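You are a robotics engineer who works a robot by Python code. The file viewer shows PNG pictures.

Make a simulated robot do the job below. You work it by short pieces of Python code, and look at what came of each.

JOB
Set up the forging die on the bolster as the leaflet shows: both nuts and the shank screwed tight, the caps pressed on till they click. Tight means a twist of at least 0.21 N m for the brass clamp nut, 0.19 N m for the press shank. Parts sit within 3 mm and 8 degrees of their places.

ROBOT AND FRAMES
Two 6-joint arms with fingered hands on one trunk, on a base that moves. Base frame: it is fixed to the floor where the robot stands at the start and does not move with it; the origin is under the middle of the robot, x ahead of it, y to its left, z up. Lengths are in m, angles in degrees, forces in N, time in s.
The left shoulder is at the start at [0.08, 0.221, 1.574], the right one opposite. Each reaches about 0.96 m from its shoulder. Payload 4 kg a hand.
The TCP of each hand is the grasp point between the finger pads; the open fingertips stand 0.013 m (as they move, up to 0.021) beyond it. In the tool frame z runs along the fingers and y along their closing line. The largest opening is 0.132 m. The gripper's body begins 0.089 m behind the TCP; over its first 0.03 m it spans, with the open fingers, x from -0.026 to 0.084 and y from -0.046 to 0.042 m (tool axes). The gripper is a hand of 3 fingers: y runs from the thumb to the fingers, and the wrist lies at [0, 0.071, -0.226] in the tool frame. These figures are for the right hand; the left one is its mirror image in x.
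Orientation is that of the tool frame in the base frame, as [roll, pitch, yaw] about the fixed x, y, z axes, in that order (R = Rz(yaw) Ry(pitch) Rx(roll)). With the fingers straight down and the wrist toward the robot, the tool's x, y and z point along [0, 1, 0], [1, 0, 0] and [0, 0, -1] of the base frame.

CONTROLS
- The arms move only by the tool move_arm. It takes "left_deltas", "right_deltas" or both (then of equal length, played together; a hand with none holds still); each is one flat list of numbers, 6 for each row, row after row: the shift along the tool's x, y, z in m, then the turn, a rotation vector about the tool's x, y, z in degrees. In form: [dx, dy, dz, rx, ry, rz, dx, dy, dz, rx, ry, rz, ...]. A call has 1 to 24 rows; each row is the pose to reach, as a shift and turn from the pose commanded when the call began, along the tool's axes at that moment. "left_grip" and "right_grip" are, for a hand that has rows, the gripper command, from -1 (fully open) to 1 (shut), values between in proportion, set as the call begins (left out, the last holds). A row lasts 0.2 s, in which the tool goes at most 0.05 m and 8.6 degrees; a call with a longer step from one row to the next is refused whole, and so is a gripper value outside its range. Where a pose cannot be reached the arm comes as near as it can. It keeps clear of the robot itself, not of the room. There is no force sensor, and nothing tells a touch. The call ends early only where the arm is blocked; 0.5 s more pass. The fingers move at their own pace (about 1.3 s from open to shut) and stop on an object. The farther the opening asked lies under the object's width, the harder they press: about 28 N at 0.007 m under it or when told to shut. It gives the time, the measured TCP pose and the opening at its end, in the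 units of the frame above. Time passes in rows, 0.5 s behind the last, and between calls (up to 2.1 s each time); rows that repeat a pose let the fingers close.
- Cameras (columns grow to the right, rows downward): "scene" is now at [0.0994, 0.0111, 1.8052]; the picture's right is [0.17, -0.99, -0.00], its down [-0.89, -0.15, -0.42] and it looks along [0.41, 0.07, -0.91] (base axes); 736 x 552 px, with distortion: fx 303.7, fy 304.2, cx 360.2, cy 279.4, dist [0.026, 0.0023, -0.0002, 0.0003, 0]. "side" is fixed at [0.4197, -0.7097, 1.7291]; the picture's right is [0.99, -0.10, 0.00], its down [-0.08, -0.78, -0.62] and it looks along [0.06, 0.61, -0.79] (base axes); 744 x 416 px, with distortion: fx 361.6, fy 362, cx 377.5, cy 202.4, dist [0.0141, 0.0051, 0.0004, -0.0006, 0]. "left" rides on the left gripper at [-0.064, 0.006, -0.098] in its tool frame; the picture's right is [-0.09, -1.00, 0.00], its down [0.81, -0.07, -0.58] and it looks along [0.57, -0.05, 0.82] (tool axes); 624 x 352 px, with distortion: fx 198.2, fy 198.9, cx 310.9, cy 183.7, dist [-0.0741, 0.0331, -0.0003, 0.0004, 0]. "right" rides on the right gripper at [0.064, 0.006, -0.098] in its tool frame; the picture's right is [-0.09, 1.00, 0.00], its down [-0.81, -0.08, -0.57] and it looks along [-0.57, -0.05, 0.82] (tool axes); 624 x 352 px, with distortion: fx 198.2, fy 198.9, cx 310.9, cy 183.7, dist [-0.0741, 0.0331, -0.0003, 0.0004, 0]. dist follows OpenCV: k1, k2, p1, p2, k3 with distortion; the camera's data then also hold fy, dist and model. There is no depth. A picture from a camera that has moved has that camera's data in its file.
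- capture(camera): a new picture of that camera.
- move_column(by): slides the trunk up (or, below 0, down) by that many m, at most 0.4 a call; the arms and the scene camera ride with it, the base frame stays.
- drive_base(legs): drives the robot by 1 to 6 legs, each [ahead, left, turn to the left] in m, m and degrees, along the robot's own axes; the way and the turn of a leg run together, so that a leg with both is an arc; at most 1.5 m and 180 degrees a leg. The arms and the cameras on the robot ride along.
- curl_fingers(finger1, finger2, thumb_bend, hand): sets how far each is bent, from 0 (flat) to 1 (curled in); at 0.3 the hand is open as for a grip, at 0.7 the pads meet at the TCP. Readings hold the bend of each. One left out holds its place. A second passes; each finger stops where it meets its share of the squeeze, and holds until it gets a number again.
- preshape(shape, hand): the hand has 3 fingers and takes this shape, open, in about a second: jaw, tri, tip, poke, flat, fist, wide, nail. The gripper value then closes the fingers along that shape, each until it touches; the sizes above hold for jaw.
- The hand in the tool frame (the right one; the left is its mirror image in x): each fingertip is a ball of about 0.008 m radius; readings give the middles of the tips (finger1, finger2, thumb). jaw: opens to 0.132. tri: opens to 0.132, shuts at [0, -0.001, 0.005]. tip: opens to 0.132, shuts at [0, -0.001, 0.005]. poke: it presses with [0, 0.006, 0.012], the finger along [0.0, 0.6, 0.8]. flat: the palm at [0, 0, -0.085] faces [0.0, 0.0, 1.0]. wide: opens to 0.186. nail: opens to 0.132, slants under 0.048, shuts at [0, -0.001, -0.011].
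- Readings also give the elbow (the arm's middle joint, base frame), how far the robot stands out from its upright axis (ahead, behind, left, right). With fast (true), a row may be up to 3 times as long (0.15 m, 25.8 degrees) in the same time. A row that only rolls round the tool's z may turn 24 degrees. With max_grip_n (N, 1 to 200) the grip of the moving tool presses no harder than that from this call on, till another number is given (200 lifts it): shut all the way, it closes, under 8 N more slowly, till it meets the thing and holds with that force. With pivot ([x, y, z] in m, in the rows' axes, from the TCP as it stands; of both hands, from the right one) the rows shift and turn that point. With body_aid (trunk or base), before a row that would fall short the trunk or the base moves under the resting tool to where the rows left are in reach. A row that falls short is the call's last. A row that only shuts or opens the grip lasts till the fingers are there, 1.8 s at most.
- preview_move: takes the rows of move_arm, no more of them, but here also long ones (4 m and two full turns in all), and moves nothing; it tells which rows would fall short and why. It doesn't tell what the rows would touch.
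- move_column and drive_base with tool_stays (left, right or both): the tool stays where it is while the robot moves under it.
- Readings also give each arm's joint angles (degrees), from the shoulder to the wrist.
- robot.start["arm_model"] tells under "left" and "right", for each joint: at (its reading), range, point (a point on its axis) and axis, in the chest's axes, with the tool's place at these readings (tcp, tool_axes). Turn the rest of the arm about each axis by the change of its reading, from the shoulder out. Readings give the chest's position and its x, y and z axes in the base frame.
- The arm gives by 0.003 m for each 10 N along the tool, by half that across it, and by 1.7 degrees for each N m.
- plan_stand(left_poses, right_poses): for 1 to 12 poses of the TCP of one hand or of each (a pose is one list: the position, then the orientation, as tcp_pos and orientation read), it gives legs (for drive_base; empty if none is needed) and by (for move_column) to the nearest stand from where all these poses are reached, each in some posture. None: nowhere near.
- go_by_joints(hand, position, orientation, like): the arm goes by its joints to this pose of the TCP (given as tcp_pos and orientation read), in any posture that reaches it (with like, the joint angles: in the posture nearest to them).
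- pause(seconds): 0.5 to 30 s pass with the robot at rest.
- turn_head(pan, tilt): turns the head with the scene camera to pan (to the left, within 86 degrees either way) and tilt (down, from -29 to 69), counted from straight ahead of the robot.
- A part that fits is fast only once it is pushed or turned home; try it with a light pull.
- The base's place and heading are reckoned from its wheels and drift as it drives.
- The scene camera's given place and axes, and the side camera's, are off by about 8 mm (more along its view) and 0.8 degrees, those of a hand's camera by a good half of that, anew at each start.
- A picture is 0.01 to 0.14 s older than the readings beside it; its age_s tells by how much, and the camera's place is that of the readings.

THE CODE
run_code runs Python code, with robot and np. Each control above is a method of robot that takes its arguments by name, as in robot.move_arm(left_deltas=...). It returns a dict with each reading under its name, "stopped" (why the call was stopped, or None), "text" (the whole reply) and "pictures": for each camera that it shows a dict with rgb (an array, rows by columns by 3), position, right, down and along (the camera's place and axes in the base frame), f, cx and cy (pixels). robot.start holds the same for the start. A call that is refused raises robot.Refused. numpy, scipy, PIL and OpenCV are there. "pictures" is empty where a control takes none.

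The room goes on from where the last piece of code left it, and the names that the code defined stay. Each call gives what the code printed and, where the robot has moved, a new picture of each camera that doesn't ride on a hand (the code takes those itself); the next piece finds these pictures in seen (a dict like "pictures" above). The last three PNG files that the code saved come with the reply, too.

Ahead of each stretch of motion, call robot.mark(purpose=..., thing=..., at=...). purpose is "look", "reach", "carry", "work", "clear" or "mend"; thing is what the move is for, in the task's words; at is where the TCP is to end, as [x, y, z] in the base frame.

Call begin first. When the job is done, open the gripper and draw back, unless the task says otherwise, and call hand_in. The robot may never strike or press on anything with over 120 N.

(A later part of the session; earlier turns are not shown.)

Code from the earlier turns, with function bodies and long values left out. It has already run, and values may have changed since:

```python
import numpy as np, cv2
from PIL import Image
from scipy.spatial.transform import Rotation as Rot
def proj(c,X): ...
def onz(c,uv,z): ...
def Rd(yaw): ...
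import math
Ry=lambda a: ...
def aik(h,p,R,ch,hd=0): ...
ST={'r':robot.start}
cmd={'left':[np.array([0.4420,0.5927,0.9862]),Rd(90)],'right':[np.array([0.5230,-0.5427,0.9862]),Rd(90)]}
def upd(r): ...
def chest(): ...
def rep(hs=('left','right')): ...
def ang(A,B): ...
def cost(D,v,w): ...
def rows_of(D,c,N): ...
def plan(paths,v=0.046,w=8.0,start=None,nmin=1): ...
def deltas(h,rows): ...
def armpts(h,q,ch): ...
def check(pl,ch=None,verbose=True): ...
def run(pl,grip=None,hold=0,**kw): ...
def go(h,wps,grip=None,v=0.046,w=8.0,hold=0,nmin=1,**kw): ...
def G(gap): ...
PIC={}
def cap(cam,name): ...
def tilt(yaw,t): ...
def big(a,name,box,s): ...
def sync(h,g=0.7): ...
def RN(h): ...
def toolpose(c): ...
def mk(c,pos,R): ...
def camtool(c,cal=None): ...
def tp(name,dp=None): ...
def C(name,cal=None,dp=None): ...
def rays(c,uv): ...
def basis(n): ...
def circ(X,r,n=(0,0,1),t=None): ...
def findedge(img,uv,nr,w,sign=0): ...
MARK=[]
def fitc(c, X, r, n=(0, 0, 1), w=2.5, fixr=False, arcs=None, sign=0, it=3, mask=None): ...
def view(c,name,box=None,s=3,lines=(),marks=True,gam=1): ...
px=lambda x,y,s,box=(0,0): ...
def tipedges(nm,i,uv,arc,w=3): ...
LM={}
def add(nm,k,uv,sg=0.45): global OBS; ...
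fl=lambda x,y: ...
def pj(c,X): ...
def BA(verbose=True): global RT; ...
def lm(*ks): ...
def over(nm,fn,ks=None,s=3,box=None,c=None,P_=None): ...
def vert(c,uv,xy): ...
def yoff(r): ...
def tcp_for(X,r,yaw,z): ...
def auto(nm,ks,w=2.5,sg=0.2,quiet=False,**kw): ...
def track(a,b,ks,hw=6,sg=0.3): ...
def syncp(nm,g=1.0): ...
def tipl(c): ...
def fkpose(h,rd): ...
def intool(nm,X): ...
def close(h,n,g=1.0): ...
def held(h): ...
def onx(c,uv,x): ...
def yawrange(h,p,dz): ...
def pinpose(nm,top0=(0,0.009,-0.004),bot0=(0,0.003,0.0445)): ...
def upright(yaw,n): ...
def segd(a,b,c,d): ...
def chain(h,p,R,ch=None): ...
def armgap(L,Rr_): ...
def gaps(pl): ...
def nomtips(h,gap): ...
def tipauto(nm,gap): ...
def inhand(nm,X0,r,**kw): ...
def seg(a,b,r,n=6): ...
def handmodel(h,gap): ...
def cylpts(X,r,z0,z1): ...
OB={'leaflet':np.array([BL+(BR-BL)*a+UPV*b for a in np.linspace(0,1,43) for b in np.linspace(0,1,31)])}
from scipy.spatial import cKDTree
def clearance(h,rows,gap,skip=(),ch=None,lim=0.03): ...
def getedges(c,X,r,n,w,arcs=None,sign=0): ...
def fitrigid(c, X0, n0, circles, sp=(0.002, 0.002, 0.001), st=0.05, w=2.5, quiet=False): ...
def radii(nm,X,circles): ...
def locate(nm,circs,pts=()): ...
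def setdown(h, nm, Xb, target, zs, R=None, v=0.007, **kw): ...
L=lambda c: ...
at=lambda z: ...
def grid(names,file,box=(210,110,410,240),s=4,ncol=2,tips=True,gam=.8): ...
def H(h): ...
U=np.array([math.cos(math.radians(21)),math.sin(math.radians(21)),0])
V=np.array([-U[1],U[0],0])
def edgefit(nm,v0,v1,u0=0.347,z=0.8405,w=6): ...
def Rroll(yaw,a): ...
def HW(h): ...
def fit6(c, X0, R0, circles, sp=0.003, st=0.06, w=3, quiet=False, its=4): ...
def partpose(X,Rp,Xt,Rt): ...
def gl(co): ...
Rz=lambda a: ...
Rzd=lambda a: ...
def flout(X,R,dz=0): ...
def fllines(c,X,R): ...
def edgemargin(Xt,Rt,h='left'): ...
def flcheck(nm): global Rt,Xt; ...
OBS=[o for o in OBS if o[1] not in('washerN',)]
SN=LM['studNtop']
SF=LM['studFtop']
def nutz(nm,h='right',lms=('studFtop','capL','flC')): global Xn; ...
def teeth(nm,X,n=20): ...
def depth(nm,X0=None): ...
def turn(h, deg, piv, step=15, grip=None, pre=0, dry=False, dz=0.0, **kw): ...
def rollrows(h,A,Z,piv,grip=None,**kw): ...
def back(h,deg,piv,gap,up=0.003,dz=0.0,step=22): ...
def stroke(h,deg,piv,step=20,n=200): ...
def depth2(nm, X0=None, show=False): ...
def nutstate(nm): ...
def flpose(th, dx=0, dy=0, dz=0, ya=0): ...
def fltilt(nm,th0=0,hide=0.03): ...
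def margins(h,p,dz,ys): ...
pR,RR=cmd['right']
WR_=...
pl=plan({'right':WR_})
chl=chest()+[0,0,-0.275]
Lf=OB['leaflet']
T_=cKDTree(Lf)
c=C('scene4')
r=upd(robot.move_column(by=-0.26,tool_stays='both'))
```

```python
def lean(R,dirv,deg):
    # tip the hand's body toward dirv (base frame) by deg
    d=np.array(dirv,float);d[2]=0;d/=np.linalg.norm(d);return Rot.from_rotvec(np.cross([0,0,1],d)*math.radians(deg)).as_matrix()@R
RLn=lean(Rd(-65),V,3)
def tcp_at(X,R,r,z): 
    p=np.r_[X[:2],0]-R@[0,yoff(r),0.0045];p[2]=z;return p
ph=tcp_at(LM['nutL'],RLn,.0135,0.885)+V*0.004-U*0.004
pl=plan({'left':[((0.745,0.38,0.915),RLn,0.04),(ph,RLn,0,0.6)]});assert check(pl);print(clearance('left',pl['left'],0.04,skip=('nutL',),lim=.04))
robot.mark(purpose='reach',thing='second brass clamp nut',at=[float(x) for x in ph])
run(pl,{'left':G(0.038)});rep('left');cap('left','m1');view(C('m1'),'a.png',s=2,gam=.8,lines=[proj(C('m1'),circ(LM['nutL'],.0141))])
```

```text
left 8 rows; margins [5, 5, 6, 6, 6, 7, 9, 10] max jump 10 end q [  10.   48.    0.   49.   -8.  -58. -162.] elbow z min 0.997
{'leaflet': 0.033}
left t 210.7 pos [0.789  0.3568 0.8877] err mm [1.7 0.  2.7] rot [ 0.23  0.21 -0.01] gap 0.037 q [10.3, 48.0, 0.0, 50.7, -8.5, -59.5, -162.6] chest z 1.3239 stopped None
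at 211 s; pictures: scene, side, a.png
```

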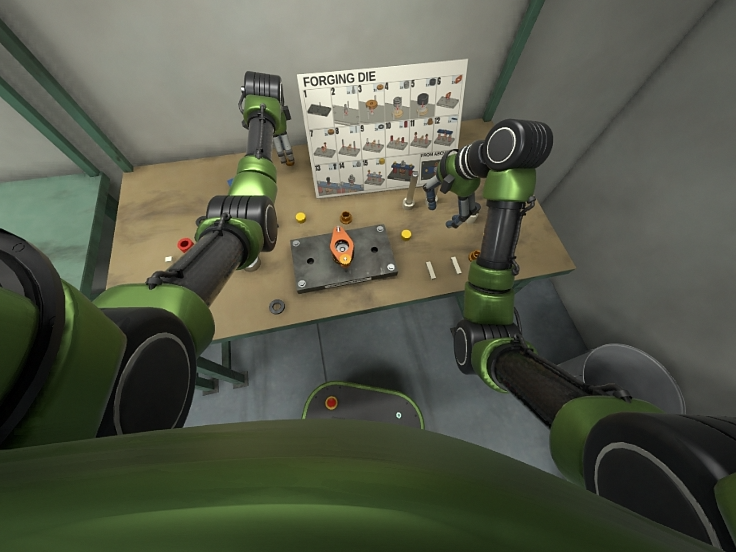

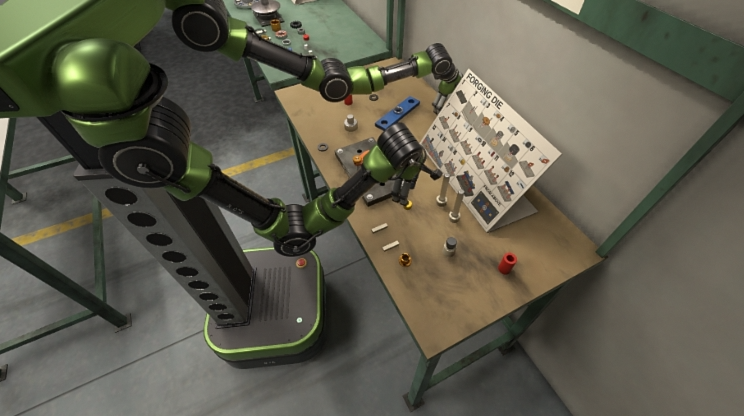

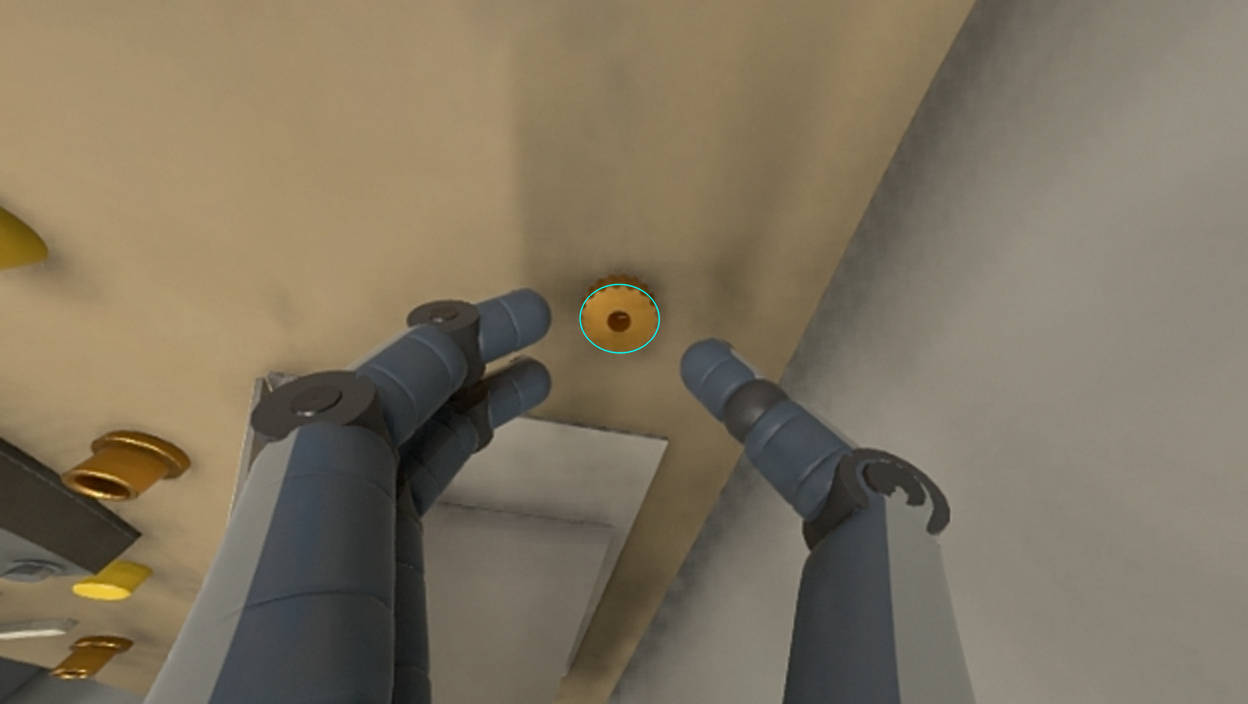

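```python
c=C('m1');f=fitc(c,np.r_[LM['nutL'][:2],0.8549],.0041);print(f,tp('m1')[0]);MARK.clear();XnL=f['X']
syncp('m1');pn=tcp_at(XnL,RLn,.0135,0.8555)
go('left',[(pn+[0,0,.014],RLn,0.004),(pn,RLn,0,0.7)],v=0.014);HW('left')
run({'left':[(pn,RLn)]},{'left':1.0},max_grip_n=10);HW('left')
cap('left','m2');p,Rm=tp('m2');Xn=inhand('m2',Rm.T@(XnL-p),.0042)['X'];print(Xn);MARK.clear()
grid(['m2'],'a.png',tips=True,box=(230,110,400,250),s=5,ncol=1)
```

```text
{'X': array([0.7908, 0.3531, 0.8549]), 'r': np.float64(0.004280791264476809), 'uv': array([309.0537, 160.3605]), 'med': 0.0907926278405663, 'n': 72} [0.7886 0.3566 0.8878]
left t 212.1 pos [0.7933 0.3554 0.855 ] err mm [ 0.9  1.3 -0.5] rot [ 0.31 -0.2   0.01] gap 0.0372 q [10.1, 48.9, 0.0, 43.6, -9.3, -53.2, -161.1] chest z 1.324 stopped None
left tips above bench [ 8.6  8.3 10.5] y [ 27.   27.3 -27.3] gap 0.0372
left tips above bench [8.4 9.1 9.9] y [ 18.1  17.6 -17.9] gap 0.0181
[-0.0002  0.0021  0.0004]
at 213 s; pictures: scene, side, a.png
```

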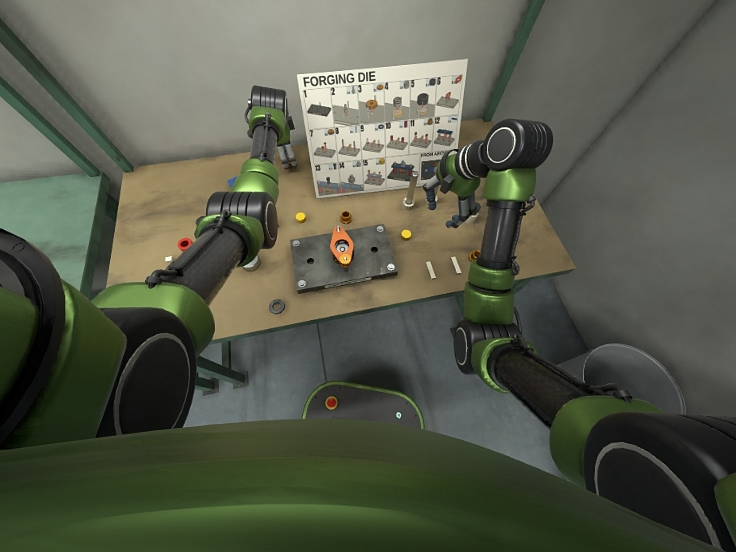

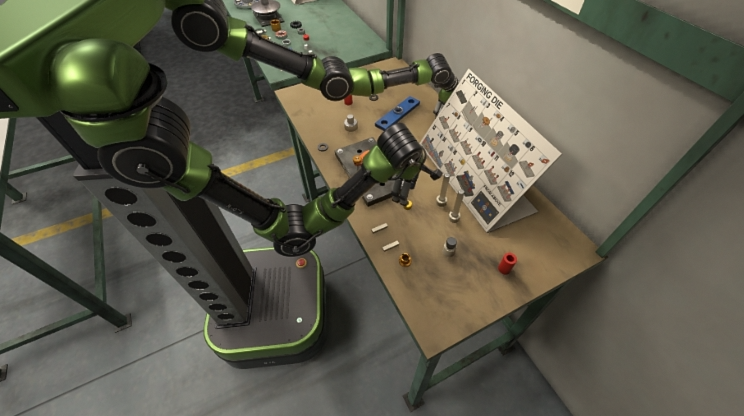

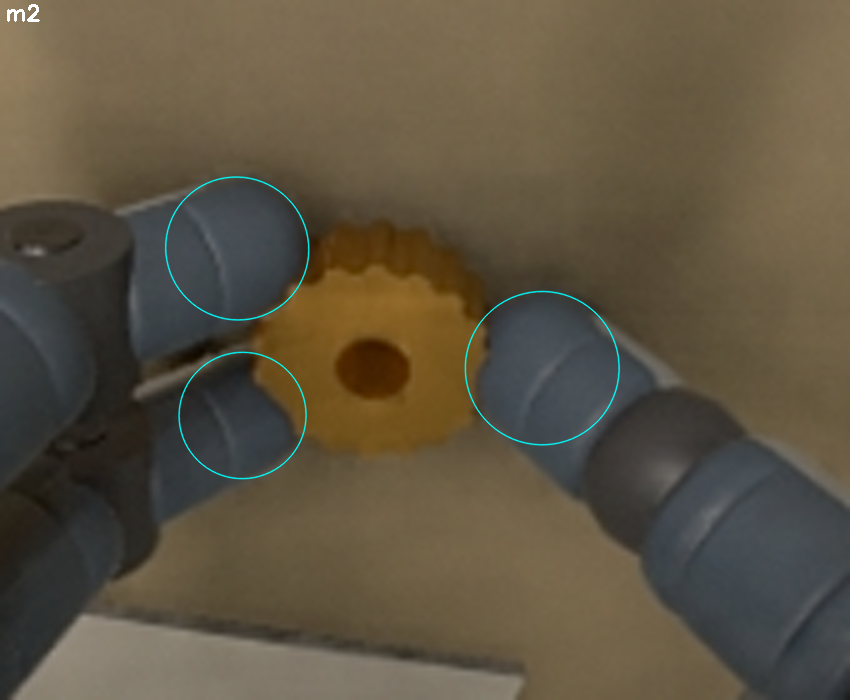

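```python
nt=tp('m2')[1].T@[0,0,1.];print(nt)
WP=[(pn+[0,0,.018]-U*.003+V*.002,RLn,0.012,0.3),((0.70,0.325,0.905),lean(Rd(-60),V,3),0.05,1),((0.57,0.215,0.952),lean(Rd(-45),V,3),0,1)]
pl=plan({'left':WP},v=0.03,w=7);assert check(pl);print(gaps(pl),clearance('left',pl['left'],0.02,skip=('nutL',),lim=.03))
robot.mark(purpose='carry',thing='second brass clamp nut',at=[float(SF[0]),float(SF[1]),0.95])
run(pl);rep('left');HW('left')
assert ST['r']['left_finger_gap']>0.012
r=upd(robot.move_column(by=0.26,tool_stays='both'));print(r['stopped'],r['trunk travel left (down, up)']);rep('left');rep('right')
cap('left','m3');view(C('m3'),'a.png',s=2,gam=.8)
```

```text
[ 0.0481  0.0003 -0.9988]
left 12 rows; margins [11, 10, 11, 12, 14, 16, 19, 22, 24, 20, 16, 14] max jump 12 end q [  -6.   19.    0.  113.  -28. -101. -141.] elbow z min 0.981
0.284 {'leaflet': 0.026}
left t 216.5 pos [0.57   0.2158 0.9511] err mm [ 0.   0.8 -0.9] rot [ 0.18 -0.41 -0.01] gap 0.018 q [-6.0, 17.9, 0.0, 113.7, -28.4, -101.0, -141.3] chest z 1.3245 stopped None
left tips above bench [104.6 105.6 105.1] y [ 18.1  17.2 -17.2] gap 0.018
None [-0.836, 0.004]
left t 220.7 pos [0.5704 0.2165 0.95  ] err mm [ 0.4  1.5 -2. ] rot [ 0.11 -0.2  -0.22] gap 0.018 q [-5.9, 8.3, 0.0, 81.4, -31.1, -64.2, -120.9] chest z 1.5822 stopped None
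right t 220.7 pos [ 0.5611 -0.1003  0.9888] err mm [ 1.1 -0.3 -1.2] rot [0.03 0.22 0.3 ] gap 0.0404 q [-7.9, 9.6, 0.0, 86.3, 30.4, -69.3, 128.7] chest z 1.5822 stopped None
at 221 s; pictures: scene, side, a.png
```

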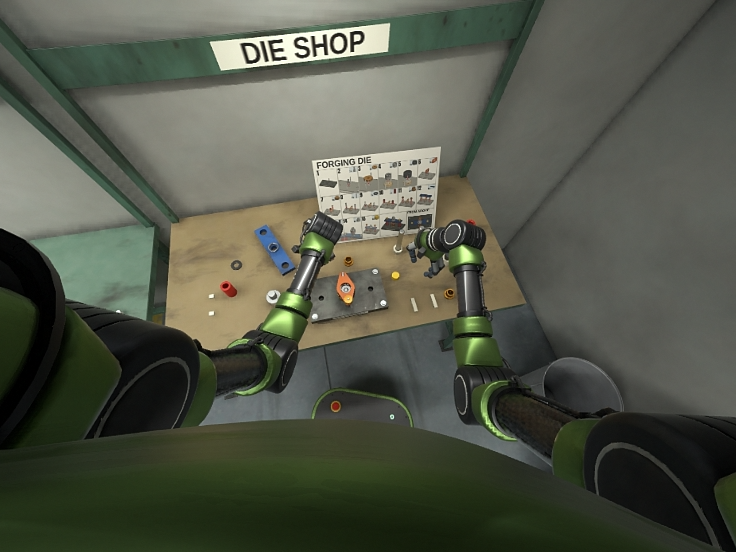

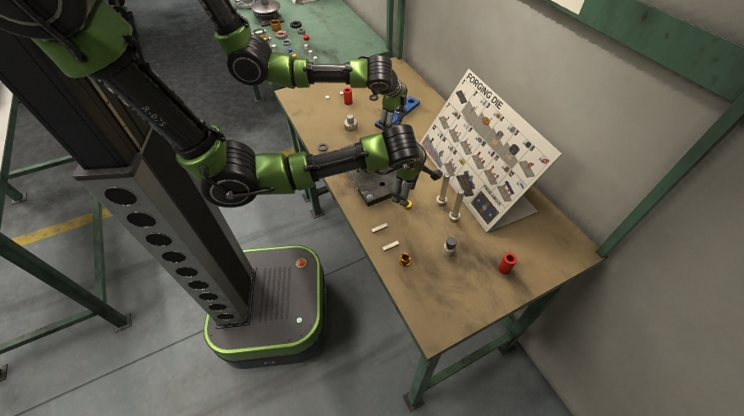

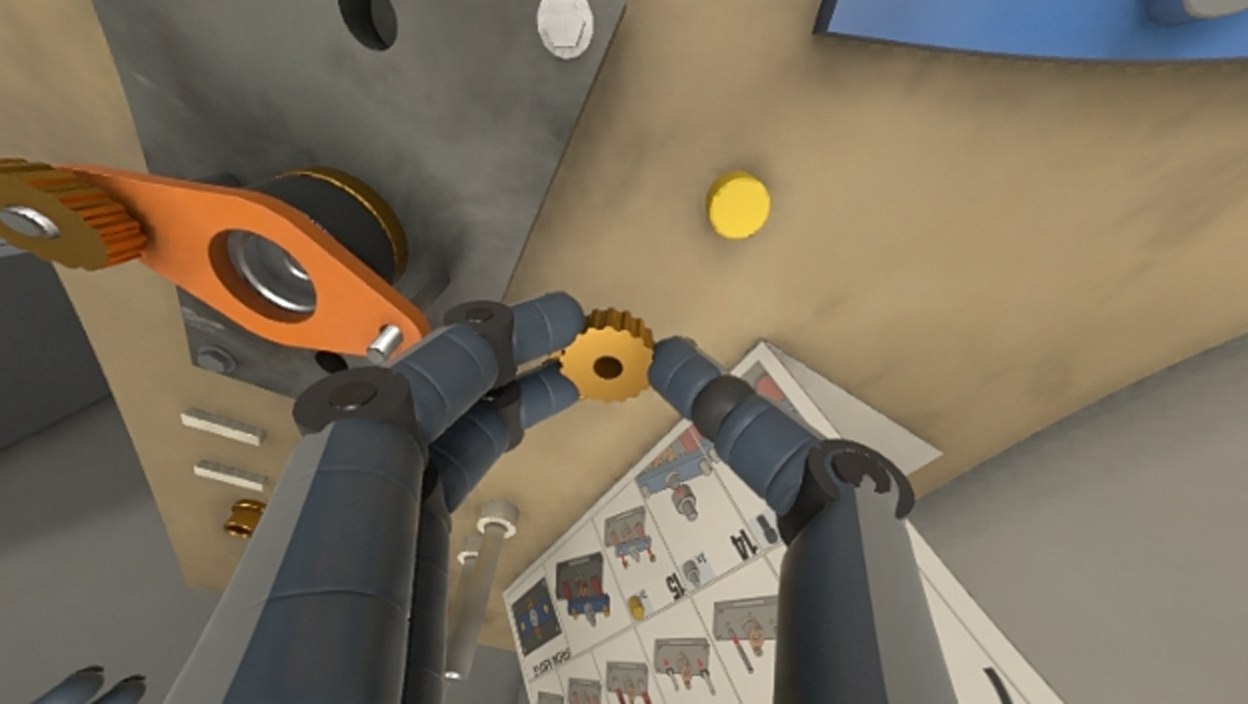

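```python
c=C('m3');add('m3','holeL',fitc(c,LM['holeL'],.0092,arcs=[(0,180)],fixr=True)['uv'],.4);locate('m3',['capL','studFtop']);print('tilt',fltilt('m3',0.8));MARK.clear()
Xn=inhand('m3',Xn,.0042)['X'];print(Xn);MARK.clear()
SF=LM['studFtop'];SN=LM['studNtop']
RtN=Rot.from_rotvec(np.cross([0,0,-1.],nt)).as_matrix()   # nut frame (z down) in the tool frame
def nutpose(S,z,yaw): 
    R_=Rd(yaw)@RtN.T;return (np.r_[S[:2],z]-R_@Xn,R_)
print(nutpose(SF,0.95,25)[1]@nt)
WP=[nutpose(SF,0.9485,25)]
pl=plan({'left':WP},v=0.025,w=8);assert check(pl);print(gaps(pl))
run(pl);rep('left');cap('left','m4');view(C('m4'),'a.png',s=2,gam=.8)
```

```text
m3 capL d mm [-0.5  0.3] r 13.27 med 0.1 n 72
m3 studFtop d mm [-0.3  0.6] r 3.66 med 0.24 n 69
tp-cmd mm [-0.3  0.8 -1.5] [ 0.13 -0.28 -0.21]
tilt (np.float64(2.61), array([ 0. , -0. ,  0.1]), 151)
[-0.0001  0.0024  0.0004]
[0. 0. 1.]
left 10 rows; margins [48, 42, 37, 31, 26, 21, 15, 11, 6, 4] max jump 9 end q [ -17.   17.    0.   69.  -32. -111.  -51.] elbow z min 1.219
0.182
left t 223.1 pos [0.522  0.1443 0.9467] err mm [-0.2  0.8 -2.2] rot [ 0.07 -0.35 -0.3 ] gap 0.0177 q [-17.6, 16.1, 0.0, 70.4, -32.5, -110.5, -51.5] chest z 1.582 stopped None
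at 223 s; pictures: scene, side, a.png
```

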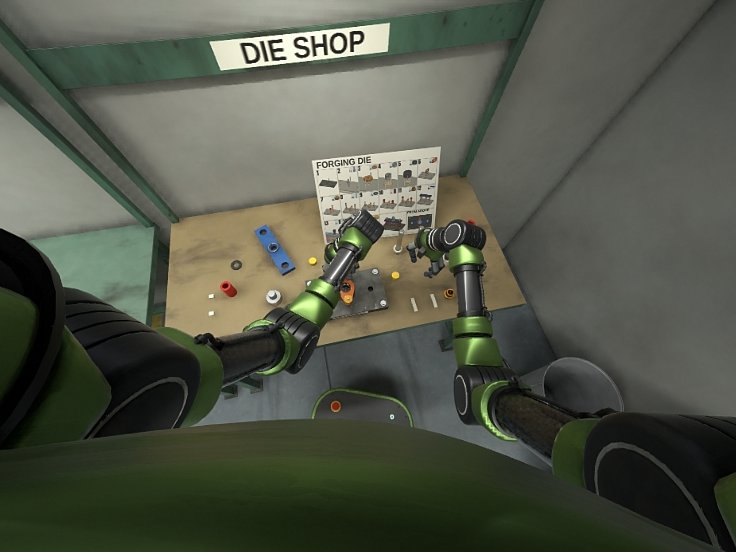

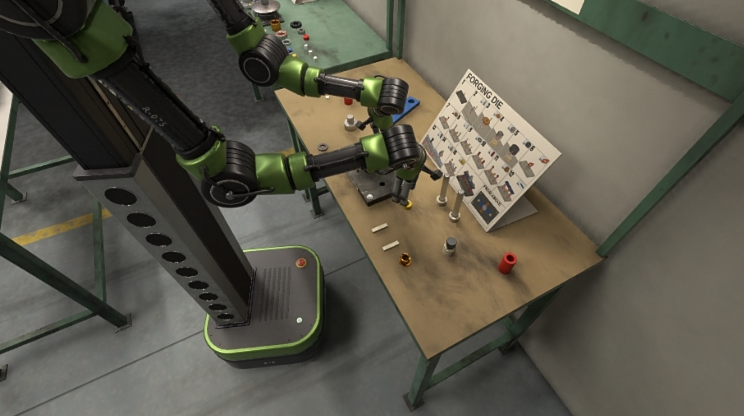

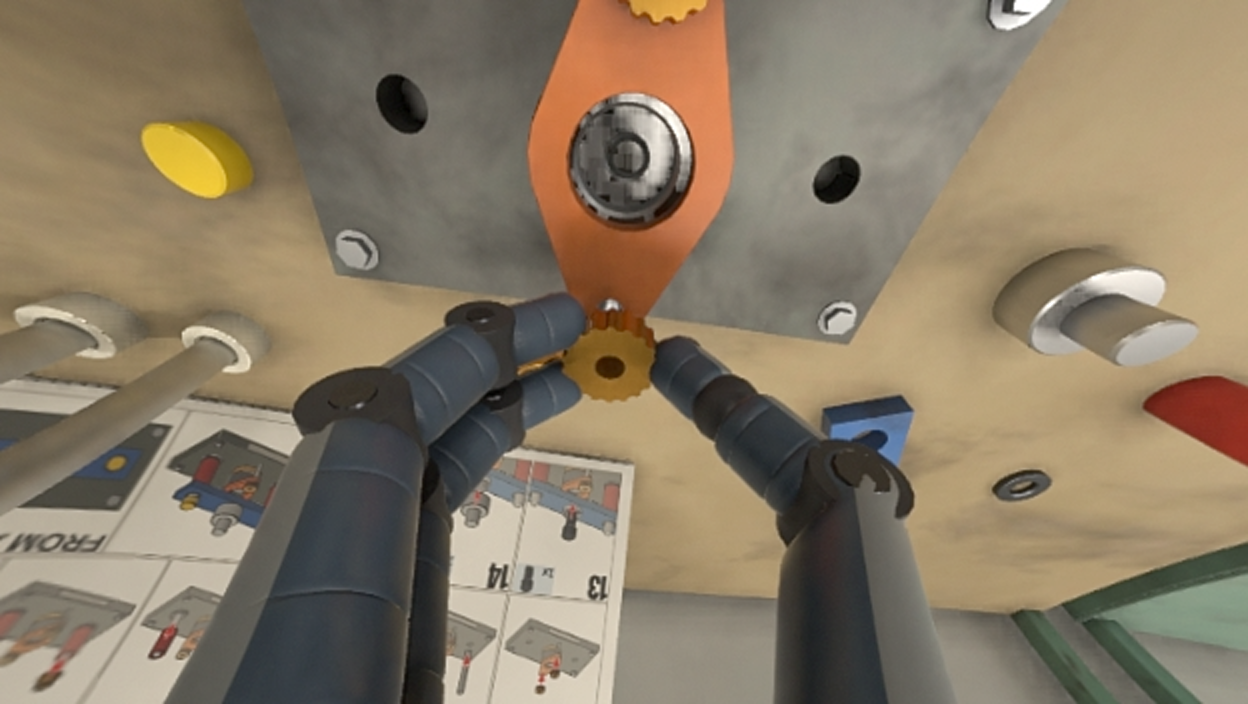

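```python
OBS=[o for o in OBS if not(o[0]=='m3' and o[1]=='studFtop')]
locate('m4',['holeL','holeR','capR'])
Xn=inhand('m4',Xn,.0042)['X'];p,Rm=tp('m4');print('nut bottom - stud',((p+Rm@(Xn-nt*.014)-SF)*1e3).round(1),np.degrees((Rm@nt)[:2]).round(1));MARK.clear()
print(fltilt('m4',1.0));MARK.clear();print(fltilt('m3',1.0));MARK.clear()
c=C('m3');ims=[view(c,None,(0,60,230,200),6,gam=.7,lines=fllines(c,*flpose(t_))[:3]+[proj(c,circ(flpose(t_)[0]+flpose(t_)[1]@[.0459,0,0],.0046))]) for t_ in(0,2.6)]
Image.fromarray(np.vstack(ims)).save('a.png')
```

```text
m4 holeL d mm [ 0.2 -0.5] r 9.2 med 0.05 n 72
m4 holeR d mm [ 0.  -0.3] r 9.23 med 0.04 n 72
m4 capR d mm [-0.3  0.1] r 13.4 med 0.08 n 72
tp-cmd mm [-0.4  0.8 -1.5] [ 0.15 -0.52 -0.31]
nut bottom - stud [-0.6  1.4  3.4] [-0.5 -0.1]
(np.float64(1.26), array([0.2, 0.3, 0. ]), 200)
(np.float64(2.61), array([ 0. , -0. ,  0.1]), 151)
at 223 s; pictures: a.png
```

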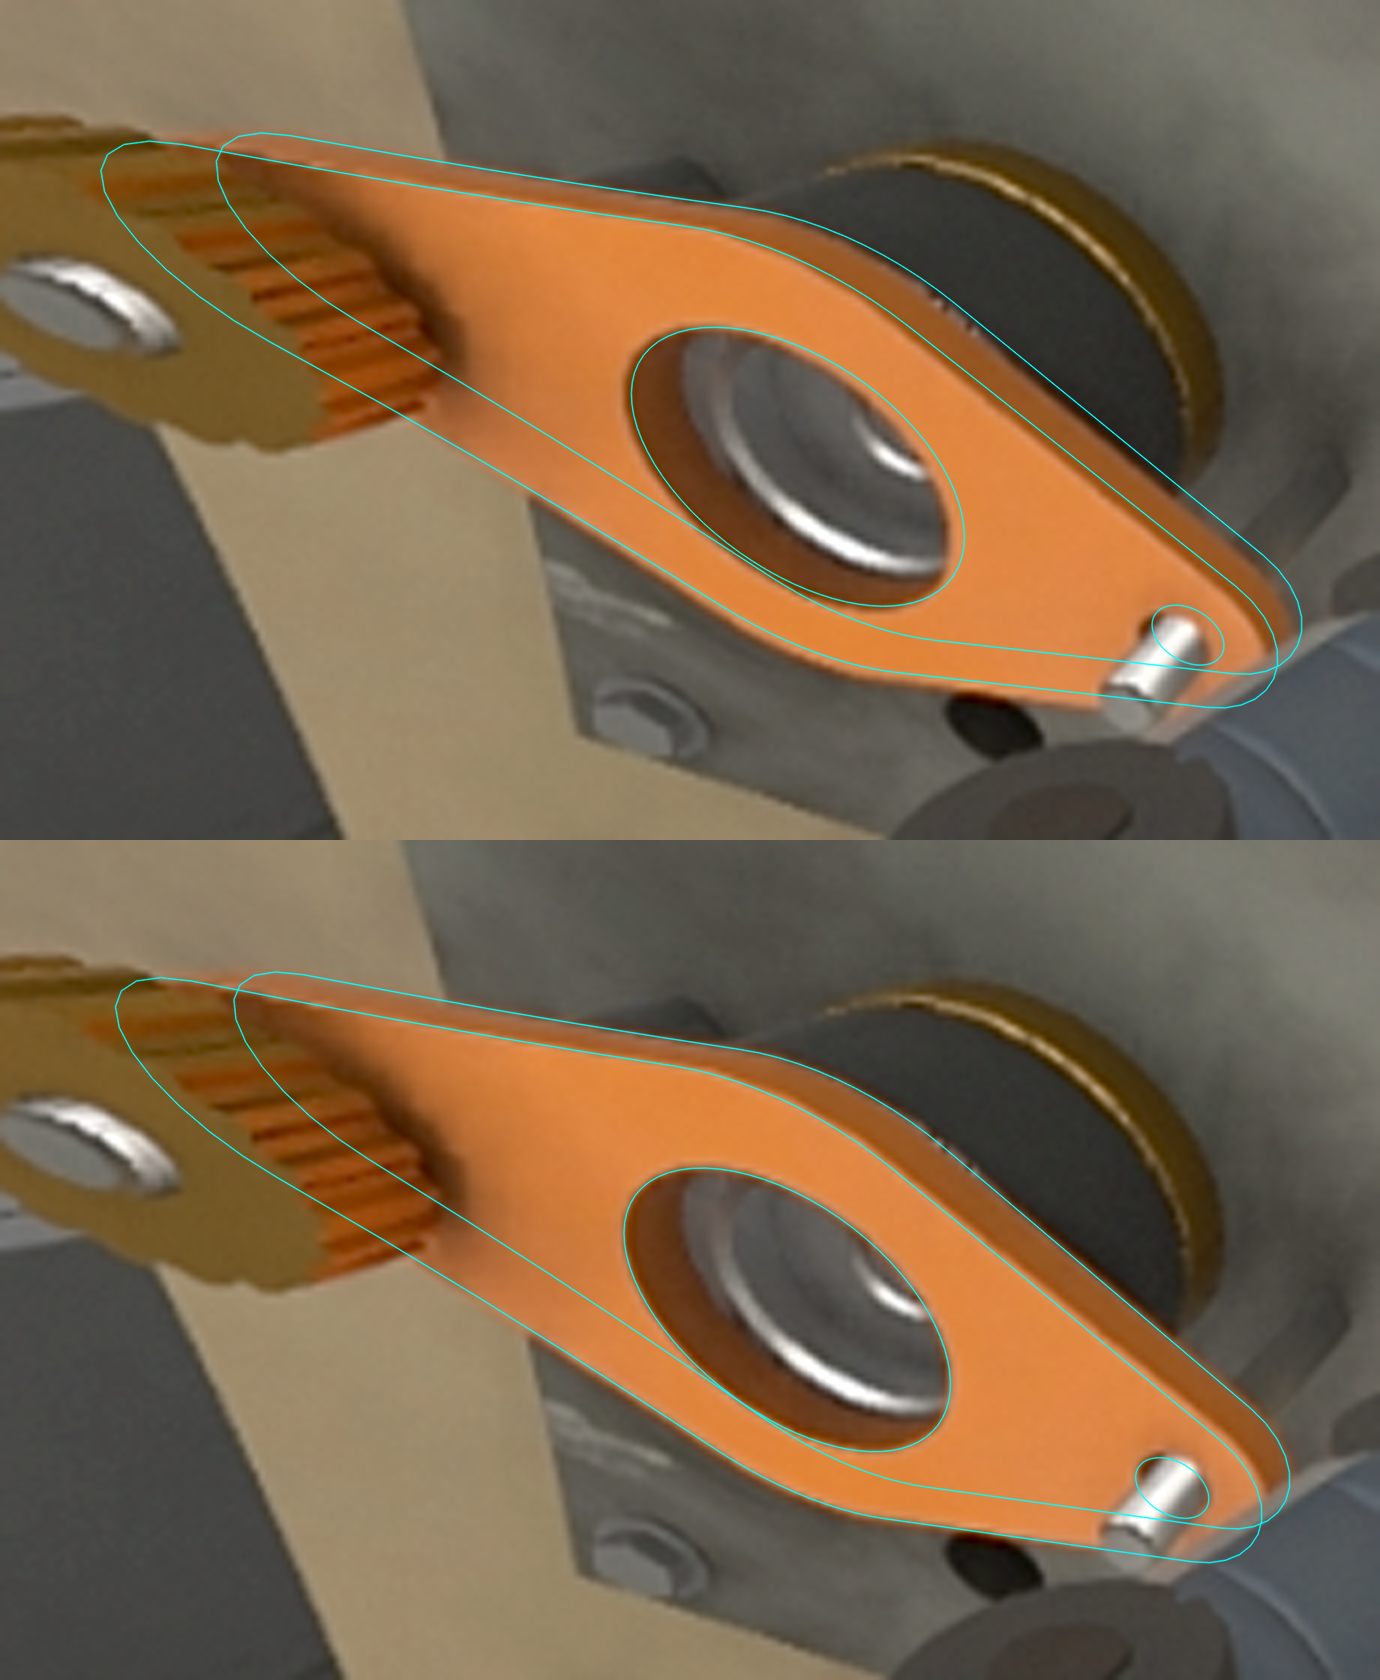

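```python
syncp('m4');STUD=SF
run({'left':[nutpose(SF,z,25) for z in (0.9460,0.9450)]});rep('left')
cap('left','m5');locate('m5',['holeL','holeR','capR']);Xn=inhand('m5',Xn,.0042)['X'];p,Rm=tp('m5');e_=(p+Rm@(Xn-nt*.014)-SF)*1e3;print('nut bottom - stud',e_.round(1));MARK.clear()
if np.hypot(*e_[:2])<0.9:
    syncp('m5',0.8)
    run({'left':[nutpose(SF,z,25) for z in (0.9432,0.9410,0.9380,0.9350,0.9322,0.9305)]});rep('left');HW('left')
    cap('left','m6');locate('m6',['holeL','holeR','capR']);nutstate('m6')
    grid(['m5','m6'],'b.png',tips=False,box=(250,130,360,230),s=8,gam=.7)
```

```text
left t 223.8 pos [0.5219 0.144  0.9454] err mm [-0.7  1.   0. ] rot [0.08 0.1  0.31] gap 0.0177 q [-17.6, 16.7, 0.0, 69.1, -32.0, -110.7, -50.9] chest z 1.582 stopped None
m5 holeL d mm [0.3 0.6] r 9.22 med 0.05 n 72
m5 holeR d mm [0.5 0.3] r 9.24 med 0.05 n 72
m5 capR d mm [0.6 0.4] r 13.45 med 0.06 n 72
tp-cmd mm [-0.7 -0.1 -0.2] [0.07 0.08 0.26]
nut bottom - stud [-0.8 -0.1  1.3]
left t 225.3 pos [0.5224 0.1427 0.9317] err mm [-0.2 -0.4  0.8] rot [ 0.03 -0.03  0.3 ] gap 0.0178 q [-17.6, 17.4, 0.0, 66.0, -31.6, -108.6, -49.5] chest z 1.5807 stopped None
left tips above bench [85.5 85.7 86.6] y [ 17.1  15.5 -18.4] gap 0.0178
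m6 holeL d mm [-0.1 -0.2] r 9.17 med 0.05 n 72
m6 holeR d mm [-0.3  0.4] r 9.22 med 0.05 n 72
m6 capR d mm [-0.5  0.7] r 13.42 med 0.08 n 72
tp-cmd mm [-0.1 -0.6  2.1] [-0.   -0.05  0.25]
m6 depth 2.58 in hand [0.3 1.1 0.9] teeth (-3.0, 0.37)
at 225 s; pictures: scene, side, b.png
```

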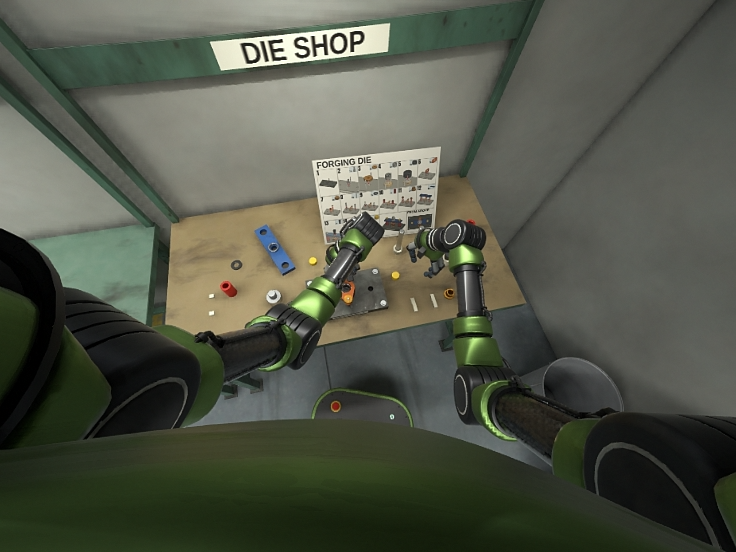

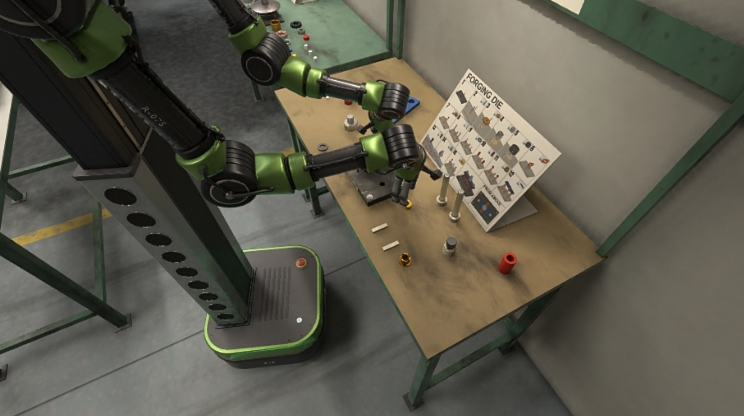

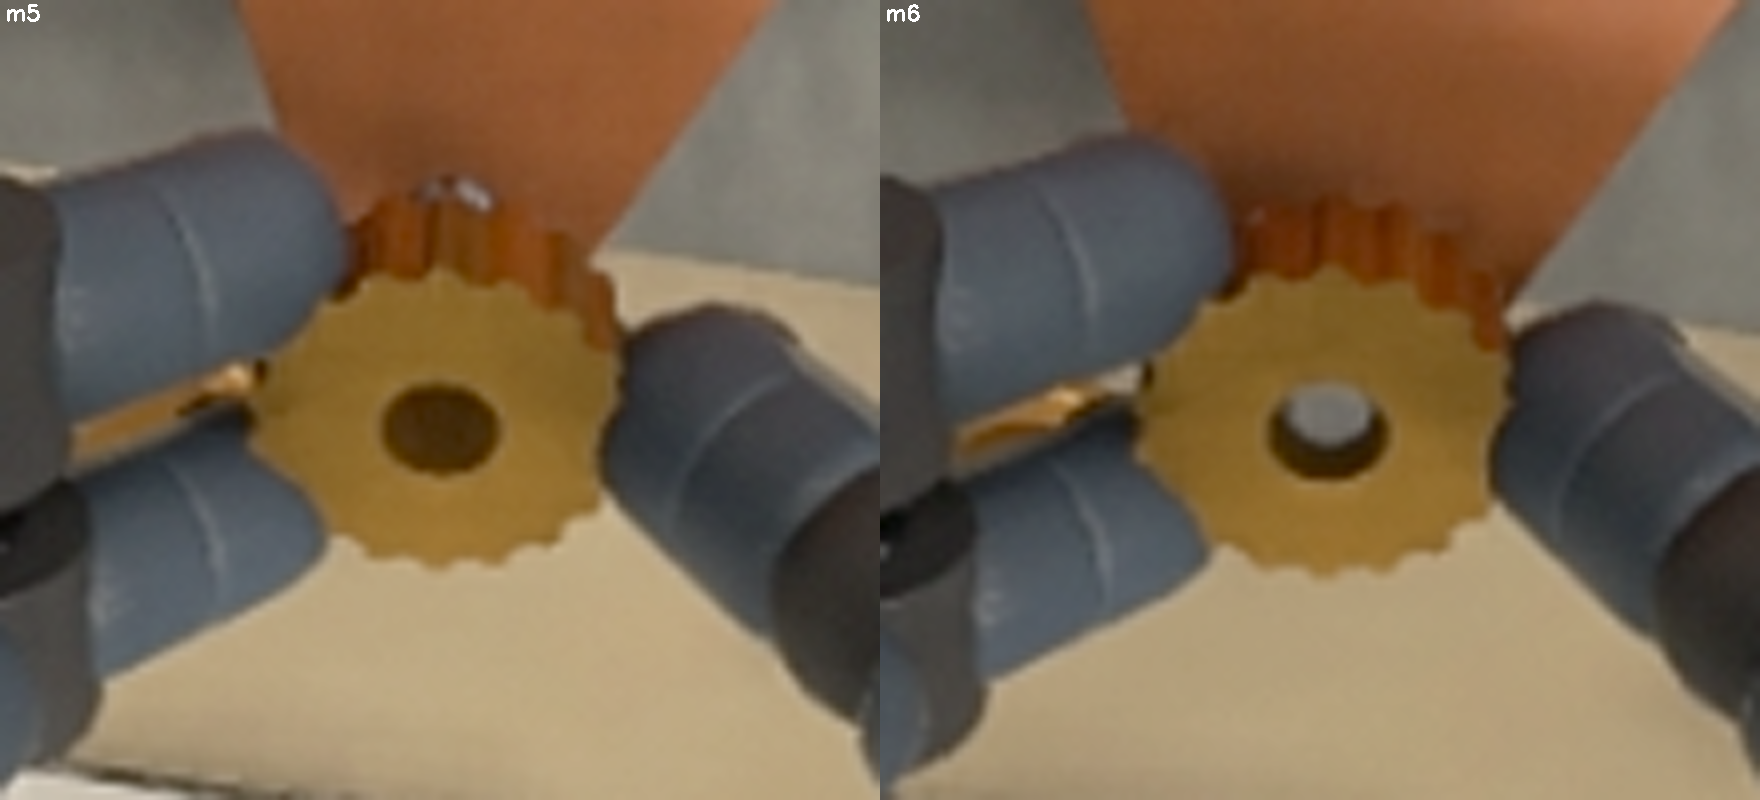

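```python
def teeth(nm,X,n=20):
    ct=camtool(PIC[nm]);t=np.radians(np.arange(0,360,1.0));c0=180 if PIC[nm]['cam']=='right' else 0
    uv=proj(ct,X+.0137*np.c_[np.cos(t),np.sin(t),0*t]);uv2=proj(ct,X+.0147*np.c_[np.cos(t),np.sin(t),0*t]);nr=uv2-uv;sc=np.linalg.norm(nr,axis=1);nr/=sc[:,None]
    e,ok,st=findedge(ct['rgb'],uv,nr,2.5,0);rad=((e-uv)*nr).sum(1)/sc
    m=ok&(np.abs((np.degrees(t)-c0+180)%360-180)<32);z=((rad[m]-rad[m].mean())*np.exp(1j*n*t[m])).mean();return round(float(np.degrees(np.angle(z))/n),1),round(float(abs(z)*2),2)
nutstate('m6')
def spin(h,S,deg,step=8.4,dz=0.0):
    # rows that turn the present pose about the upright axis through S; positive = clockwise from above
    p,R_=cmd[h];c0=np.r_[S[:2],p[2]];n=math.ceil(abs(deg)/step)+(1 if step>9 else 0);wt=np.ones(n)
    if step>9: wt[0]=wt[-1]=.5
    return [(c0+Rzd(-a)@(p-c0)-[0,0,dz*a/deg],Rzd(-a)@R_) for a in np.cumsum(wt)/wt.sum()*deg]
rows=spin('left',SF,112,dz=.0004);assert check({'left':rows})
robot.mark(purpose='work',thing='second brass clamp nut',at=[float(x) for x in rows[-1][0]])
run({'left':rows});rep('left');cap('left','m7');nutstate('m7')
cap('right','w2');view(C('w2'),'a.png',s=2,gam=.8)
grid(['m6','m7'],'b.png',tips=False,box=(250,130,360,230),s=8,gam=.7)
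for a in(-3,-4,-5): check({'left':[(np.r_[SF[:2],0.931],Rroll(y,a)) for y in range(245,-91,-20)]})
```

```text
m6 depth 2.58 in hand [0.3 1.1 0.9] teeth (-2.5, 0.38)
left 14 rows; margins [11, 14, 19, 23, 28, 33, 38, 43, 48, 53, 44, 34, 23, 11] max jump 12 end q [ -11.    1.    0.   87.   -9.  -48. -161.] elbow z min 1.207
left t 228.8 pos [0.5251 0.1412 0.9316] err mm [0.1 0.  1.1] rot [0.04 0.28 0.09] gap 0.0198 q [-11.0, 0.4, 0.0, 87.7, -9.2, -49.1, -161.3] chest z 1.5805 stopped None
m7 depth 2.38 in hand [-0.2  2.6  0.2] teeth (-6.5, 0.46)
left 17 rows; margins [13, 39, 44, 32, 21, 12, 4, -1, -3, -2, 1, 8, 16, 27, 38, 49, 27] max jump 26 end q [ -14.    3.    0.   85.  -20.  -56. -145.] elbow z min 1.208
left 17 rows; margins [13, 38, 44, 33, 22, 12, 5, -1, -3, -2, 2, 8, 17, 27, 38, 49, 27] max jump 25 end q [ -13.    4.    0.   84.  -20.  -57. -145.] elbow z min 1.209
left 17 rows; margins [13, 37, 44, 33, 22, 13, 5, 0, -2, -2, 2, 8, 17, 27, 38, 49, 26] max jump 25 end q [ -13.    4.    0.   84.  -19.  -58. -146.] elbow z min 1.209
at 229 s; pictures: scene, side, a.png, b.png
```

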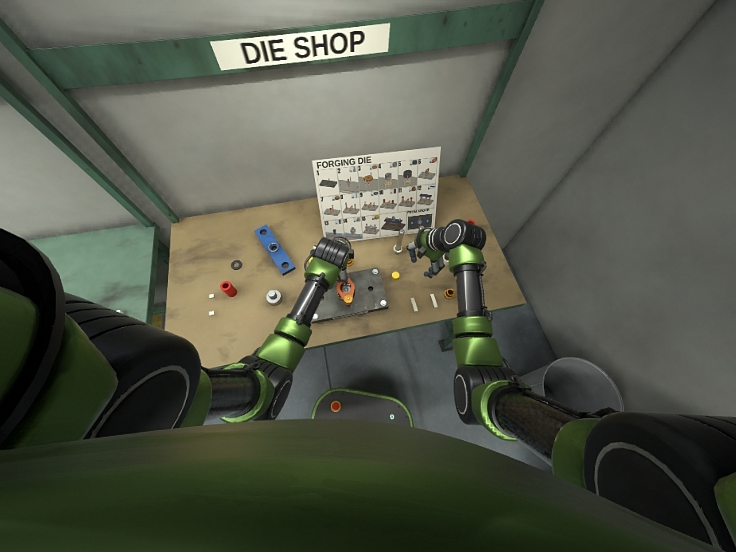

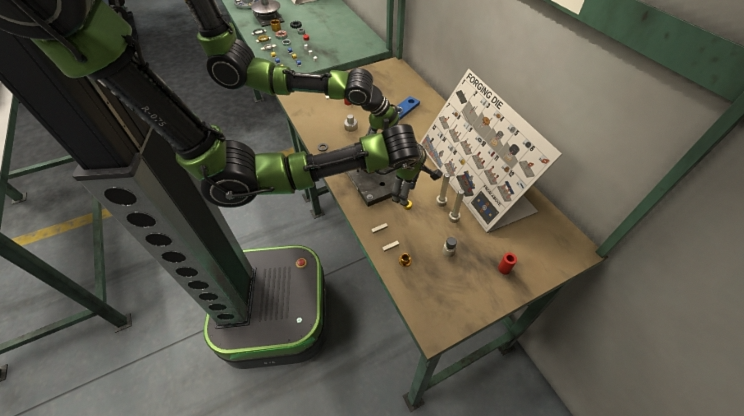

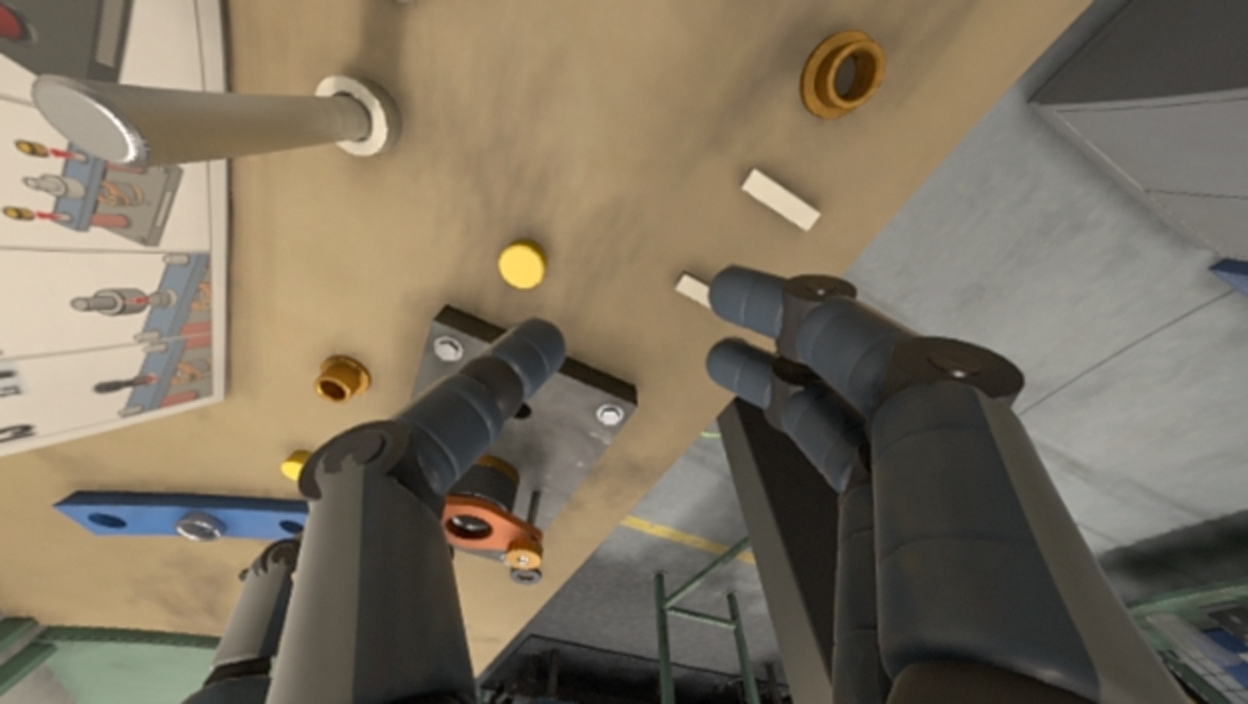

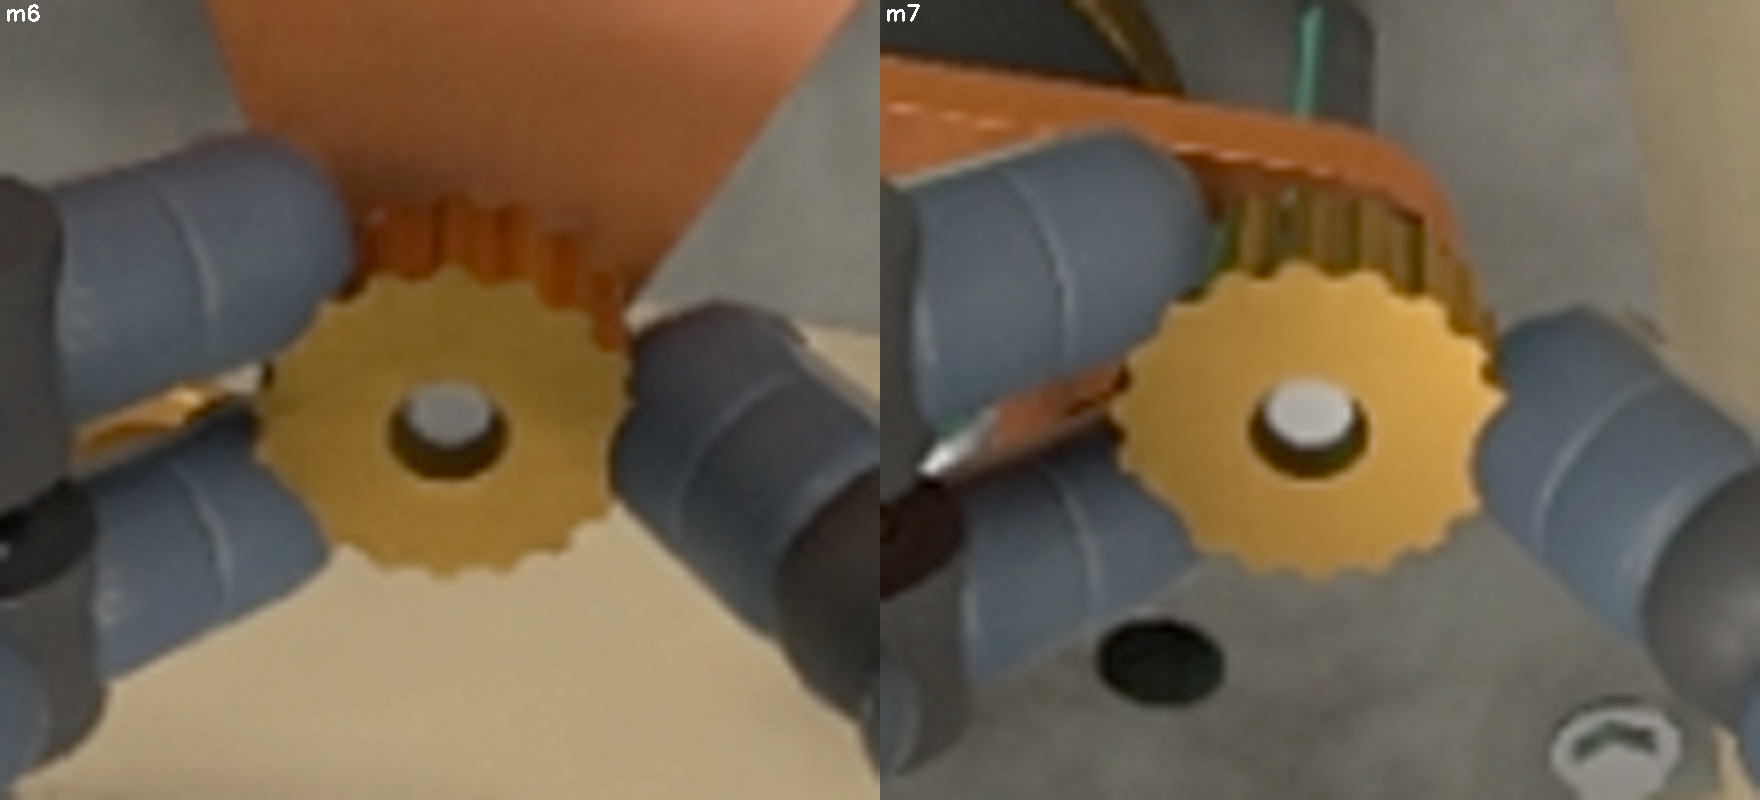

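```python
for a in(-8,-4,0,3,6,9):
    row=[]
    for b in(-5,0,5):
        ms=[]
        for y in range(150,10,-10):
            o=aik('left',np.r_[SF[:2],0.930],Rroll(y,a)@Ry(math.radians(b)),chest());ms.append(115-abs(o[0][0][5]) if o else -99)
        row.append(round(min(ms),1))
    print(a,row)
p0,R0=cmd['left']
rows=[(p0,Rd(-87))]+[(p0,Rd(y)) for y in range(-70,250,20)]
d=[];
for p_,R_ in rows[:9]: d+=list(np.r_[R0.T@(p_-p0),np.degrees(Rot.from_matrix(R0.T@R_).as_rotvec())])
print(robot.preview_move(left_deltas=[0,0,0,0,0,-100,0,0,0,0,0,-130,0,0,0,0,0,-140,0,0,0,0,0,-150,0,0,0,0,0,-170,0,0,0,0,0,-190,0,0,0,0,0,-220,0,0,0,0,0,-260,0,0,0,0,0,-330])['text'])
```

```text
-8 [np.float64(-0.9), np.float64(-0.9), np.float64(-0.9)]
-4 [np.float64(-2.7), np.float64(-2.7), np.float64(-2.7)]
0 [np.float64(-3.9), np.float64(-4.0), np.float64(-3.9)]
3 [np.float64(-4.3), np.float64(-4.4), np.float64(-4.3)]
6 [np.float64(-4.1), np.float64(-4.2), np.float64(-4.1)]
9 [np.float64(-3.0), np.float64(-2.7), np.float64(-3.0)]
left hand would fall short: row 4, 5, 6, 7 (row 4: joint 5 at its end (1 is at the shoulder); short by 0.002 m and 10.0 degrees; another posture of the arm reaches the last pose; with body_aid the robot looks for a place from which the rows are in reach)
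left fingertips at the last pose, as now bent (base frame): [[0.515, 0.16, 0.924], [0.505, 0.138, 0.925], [0.54, 0.134, 0.928]]
at 229 s; pictures: scene, side
```

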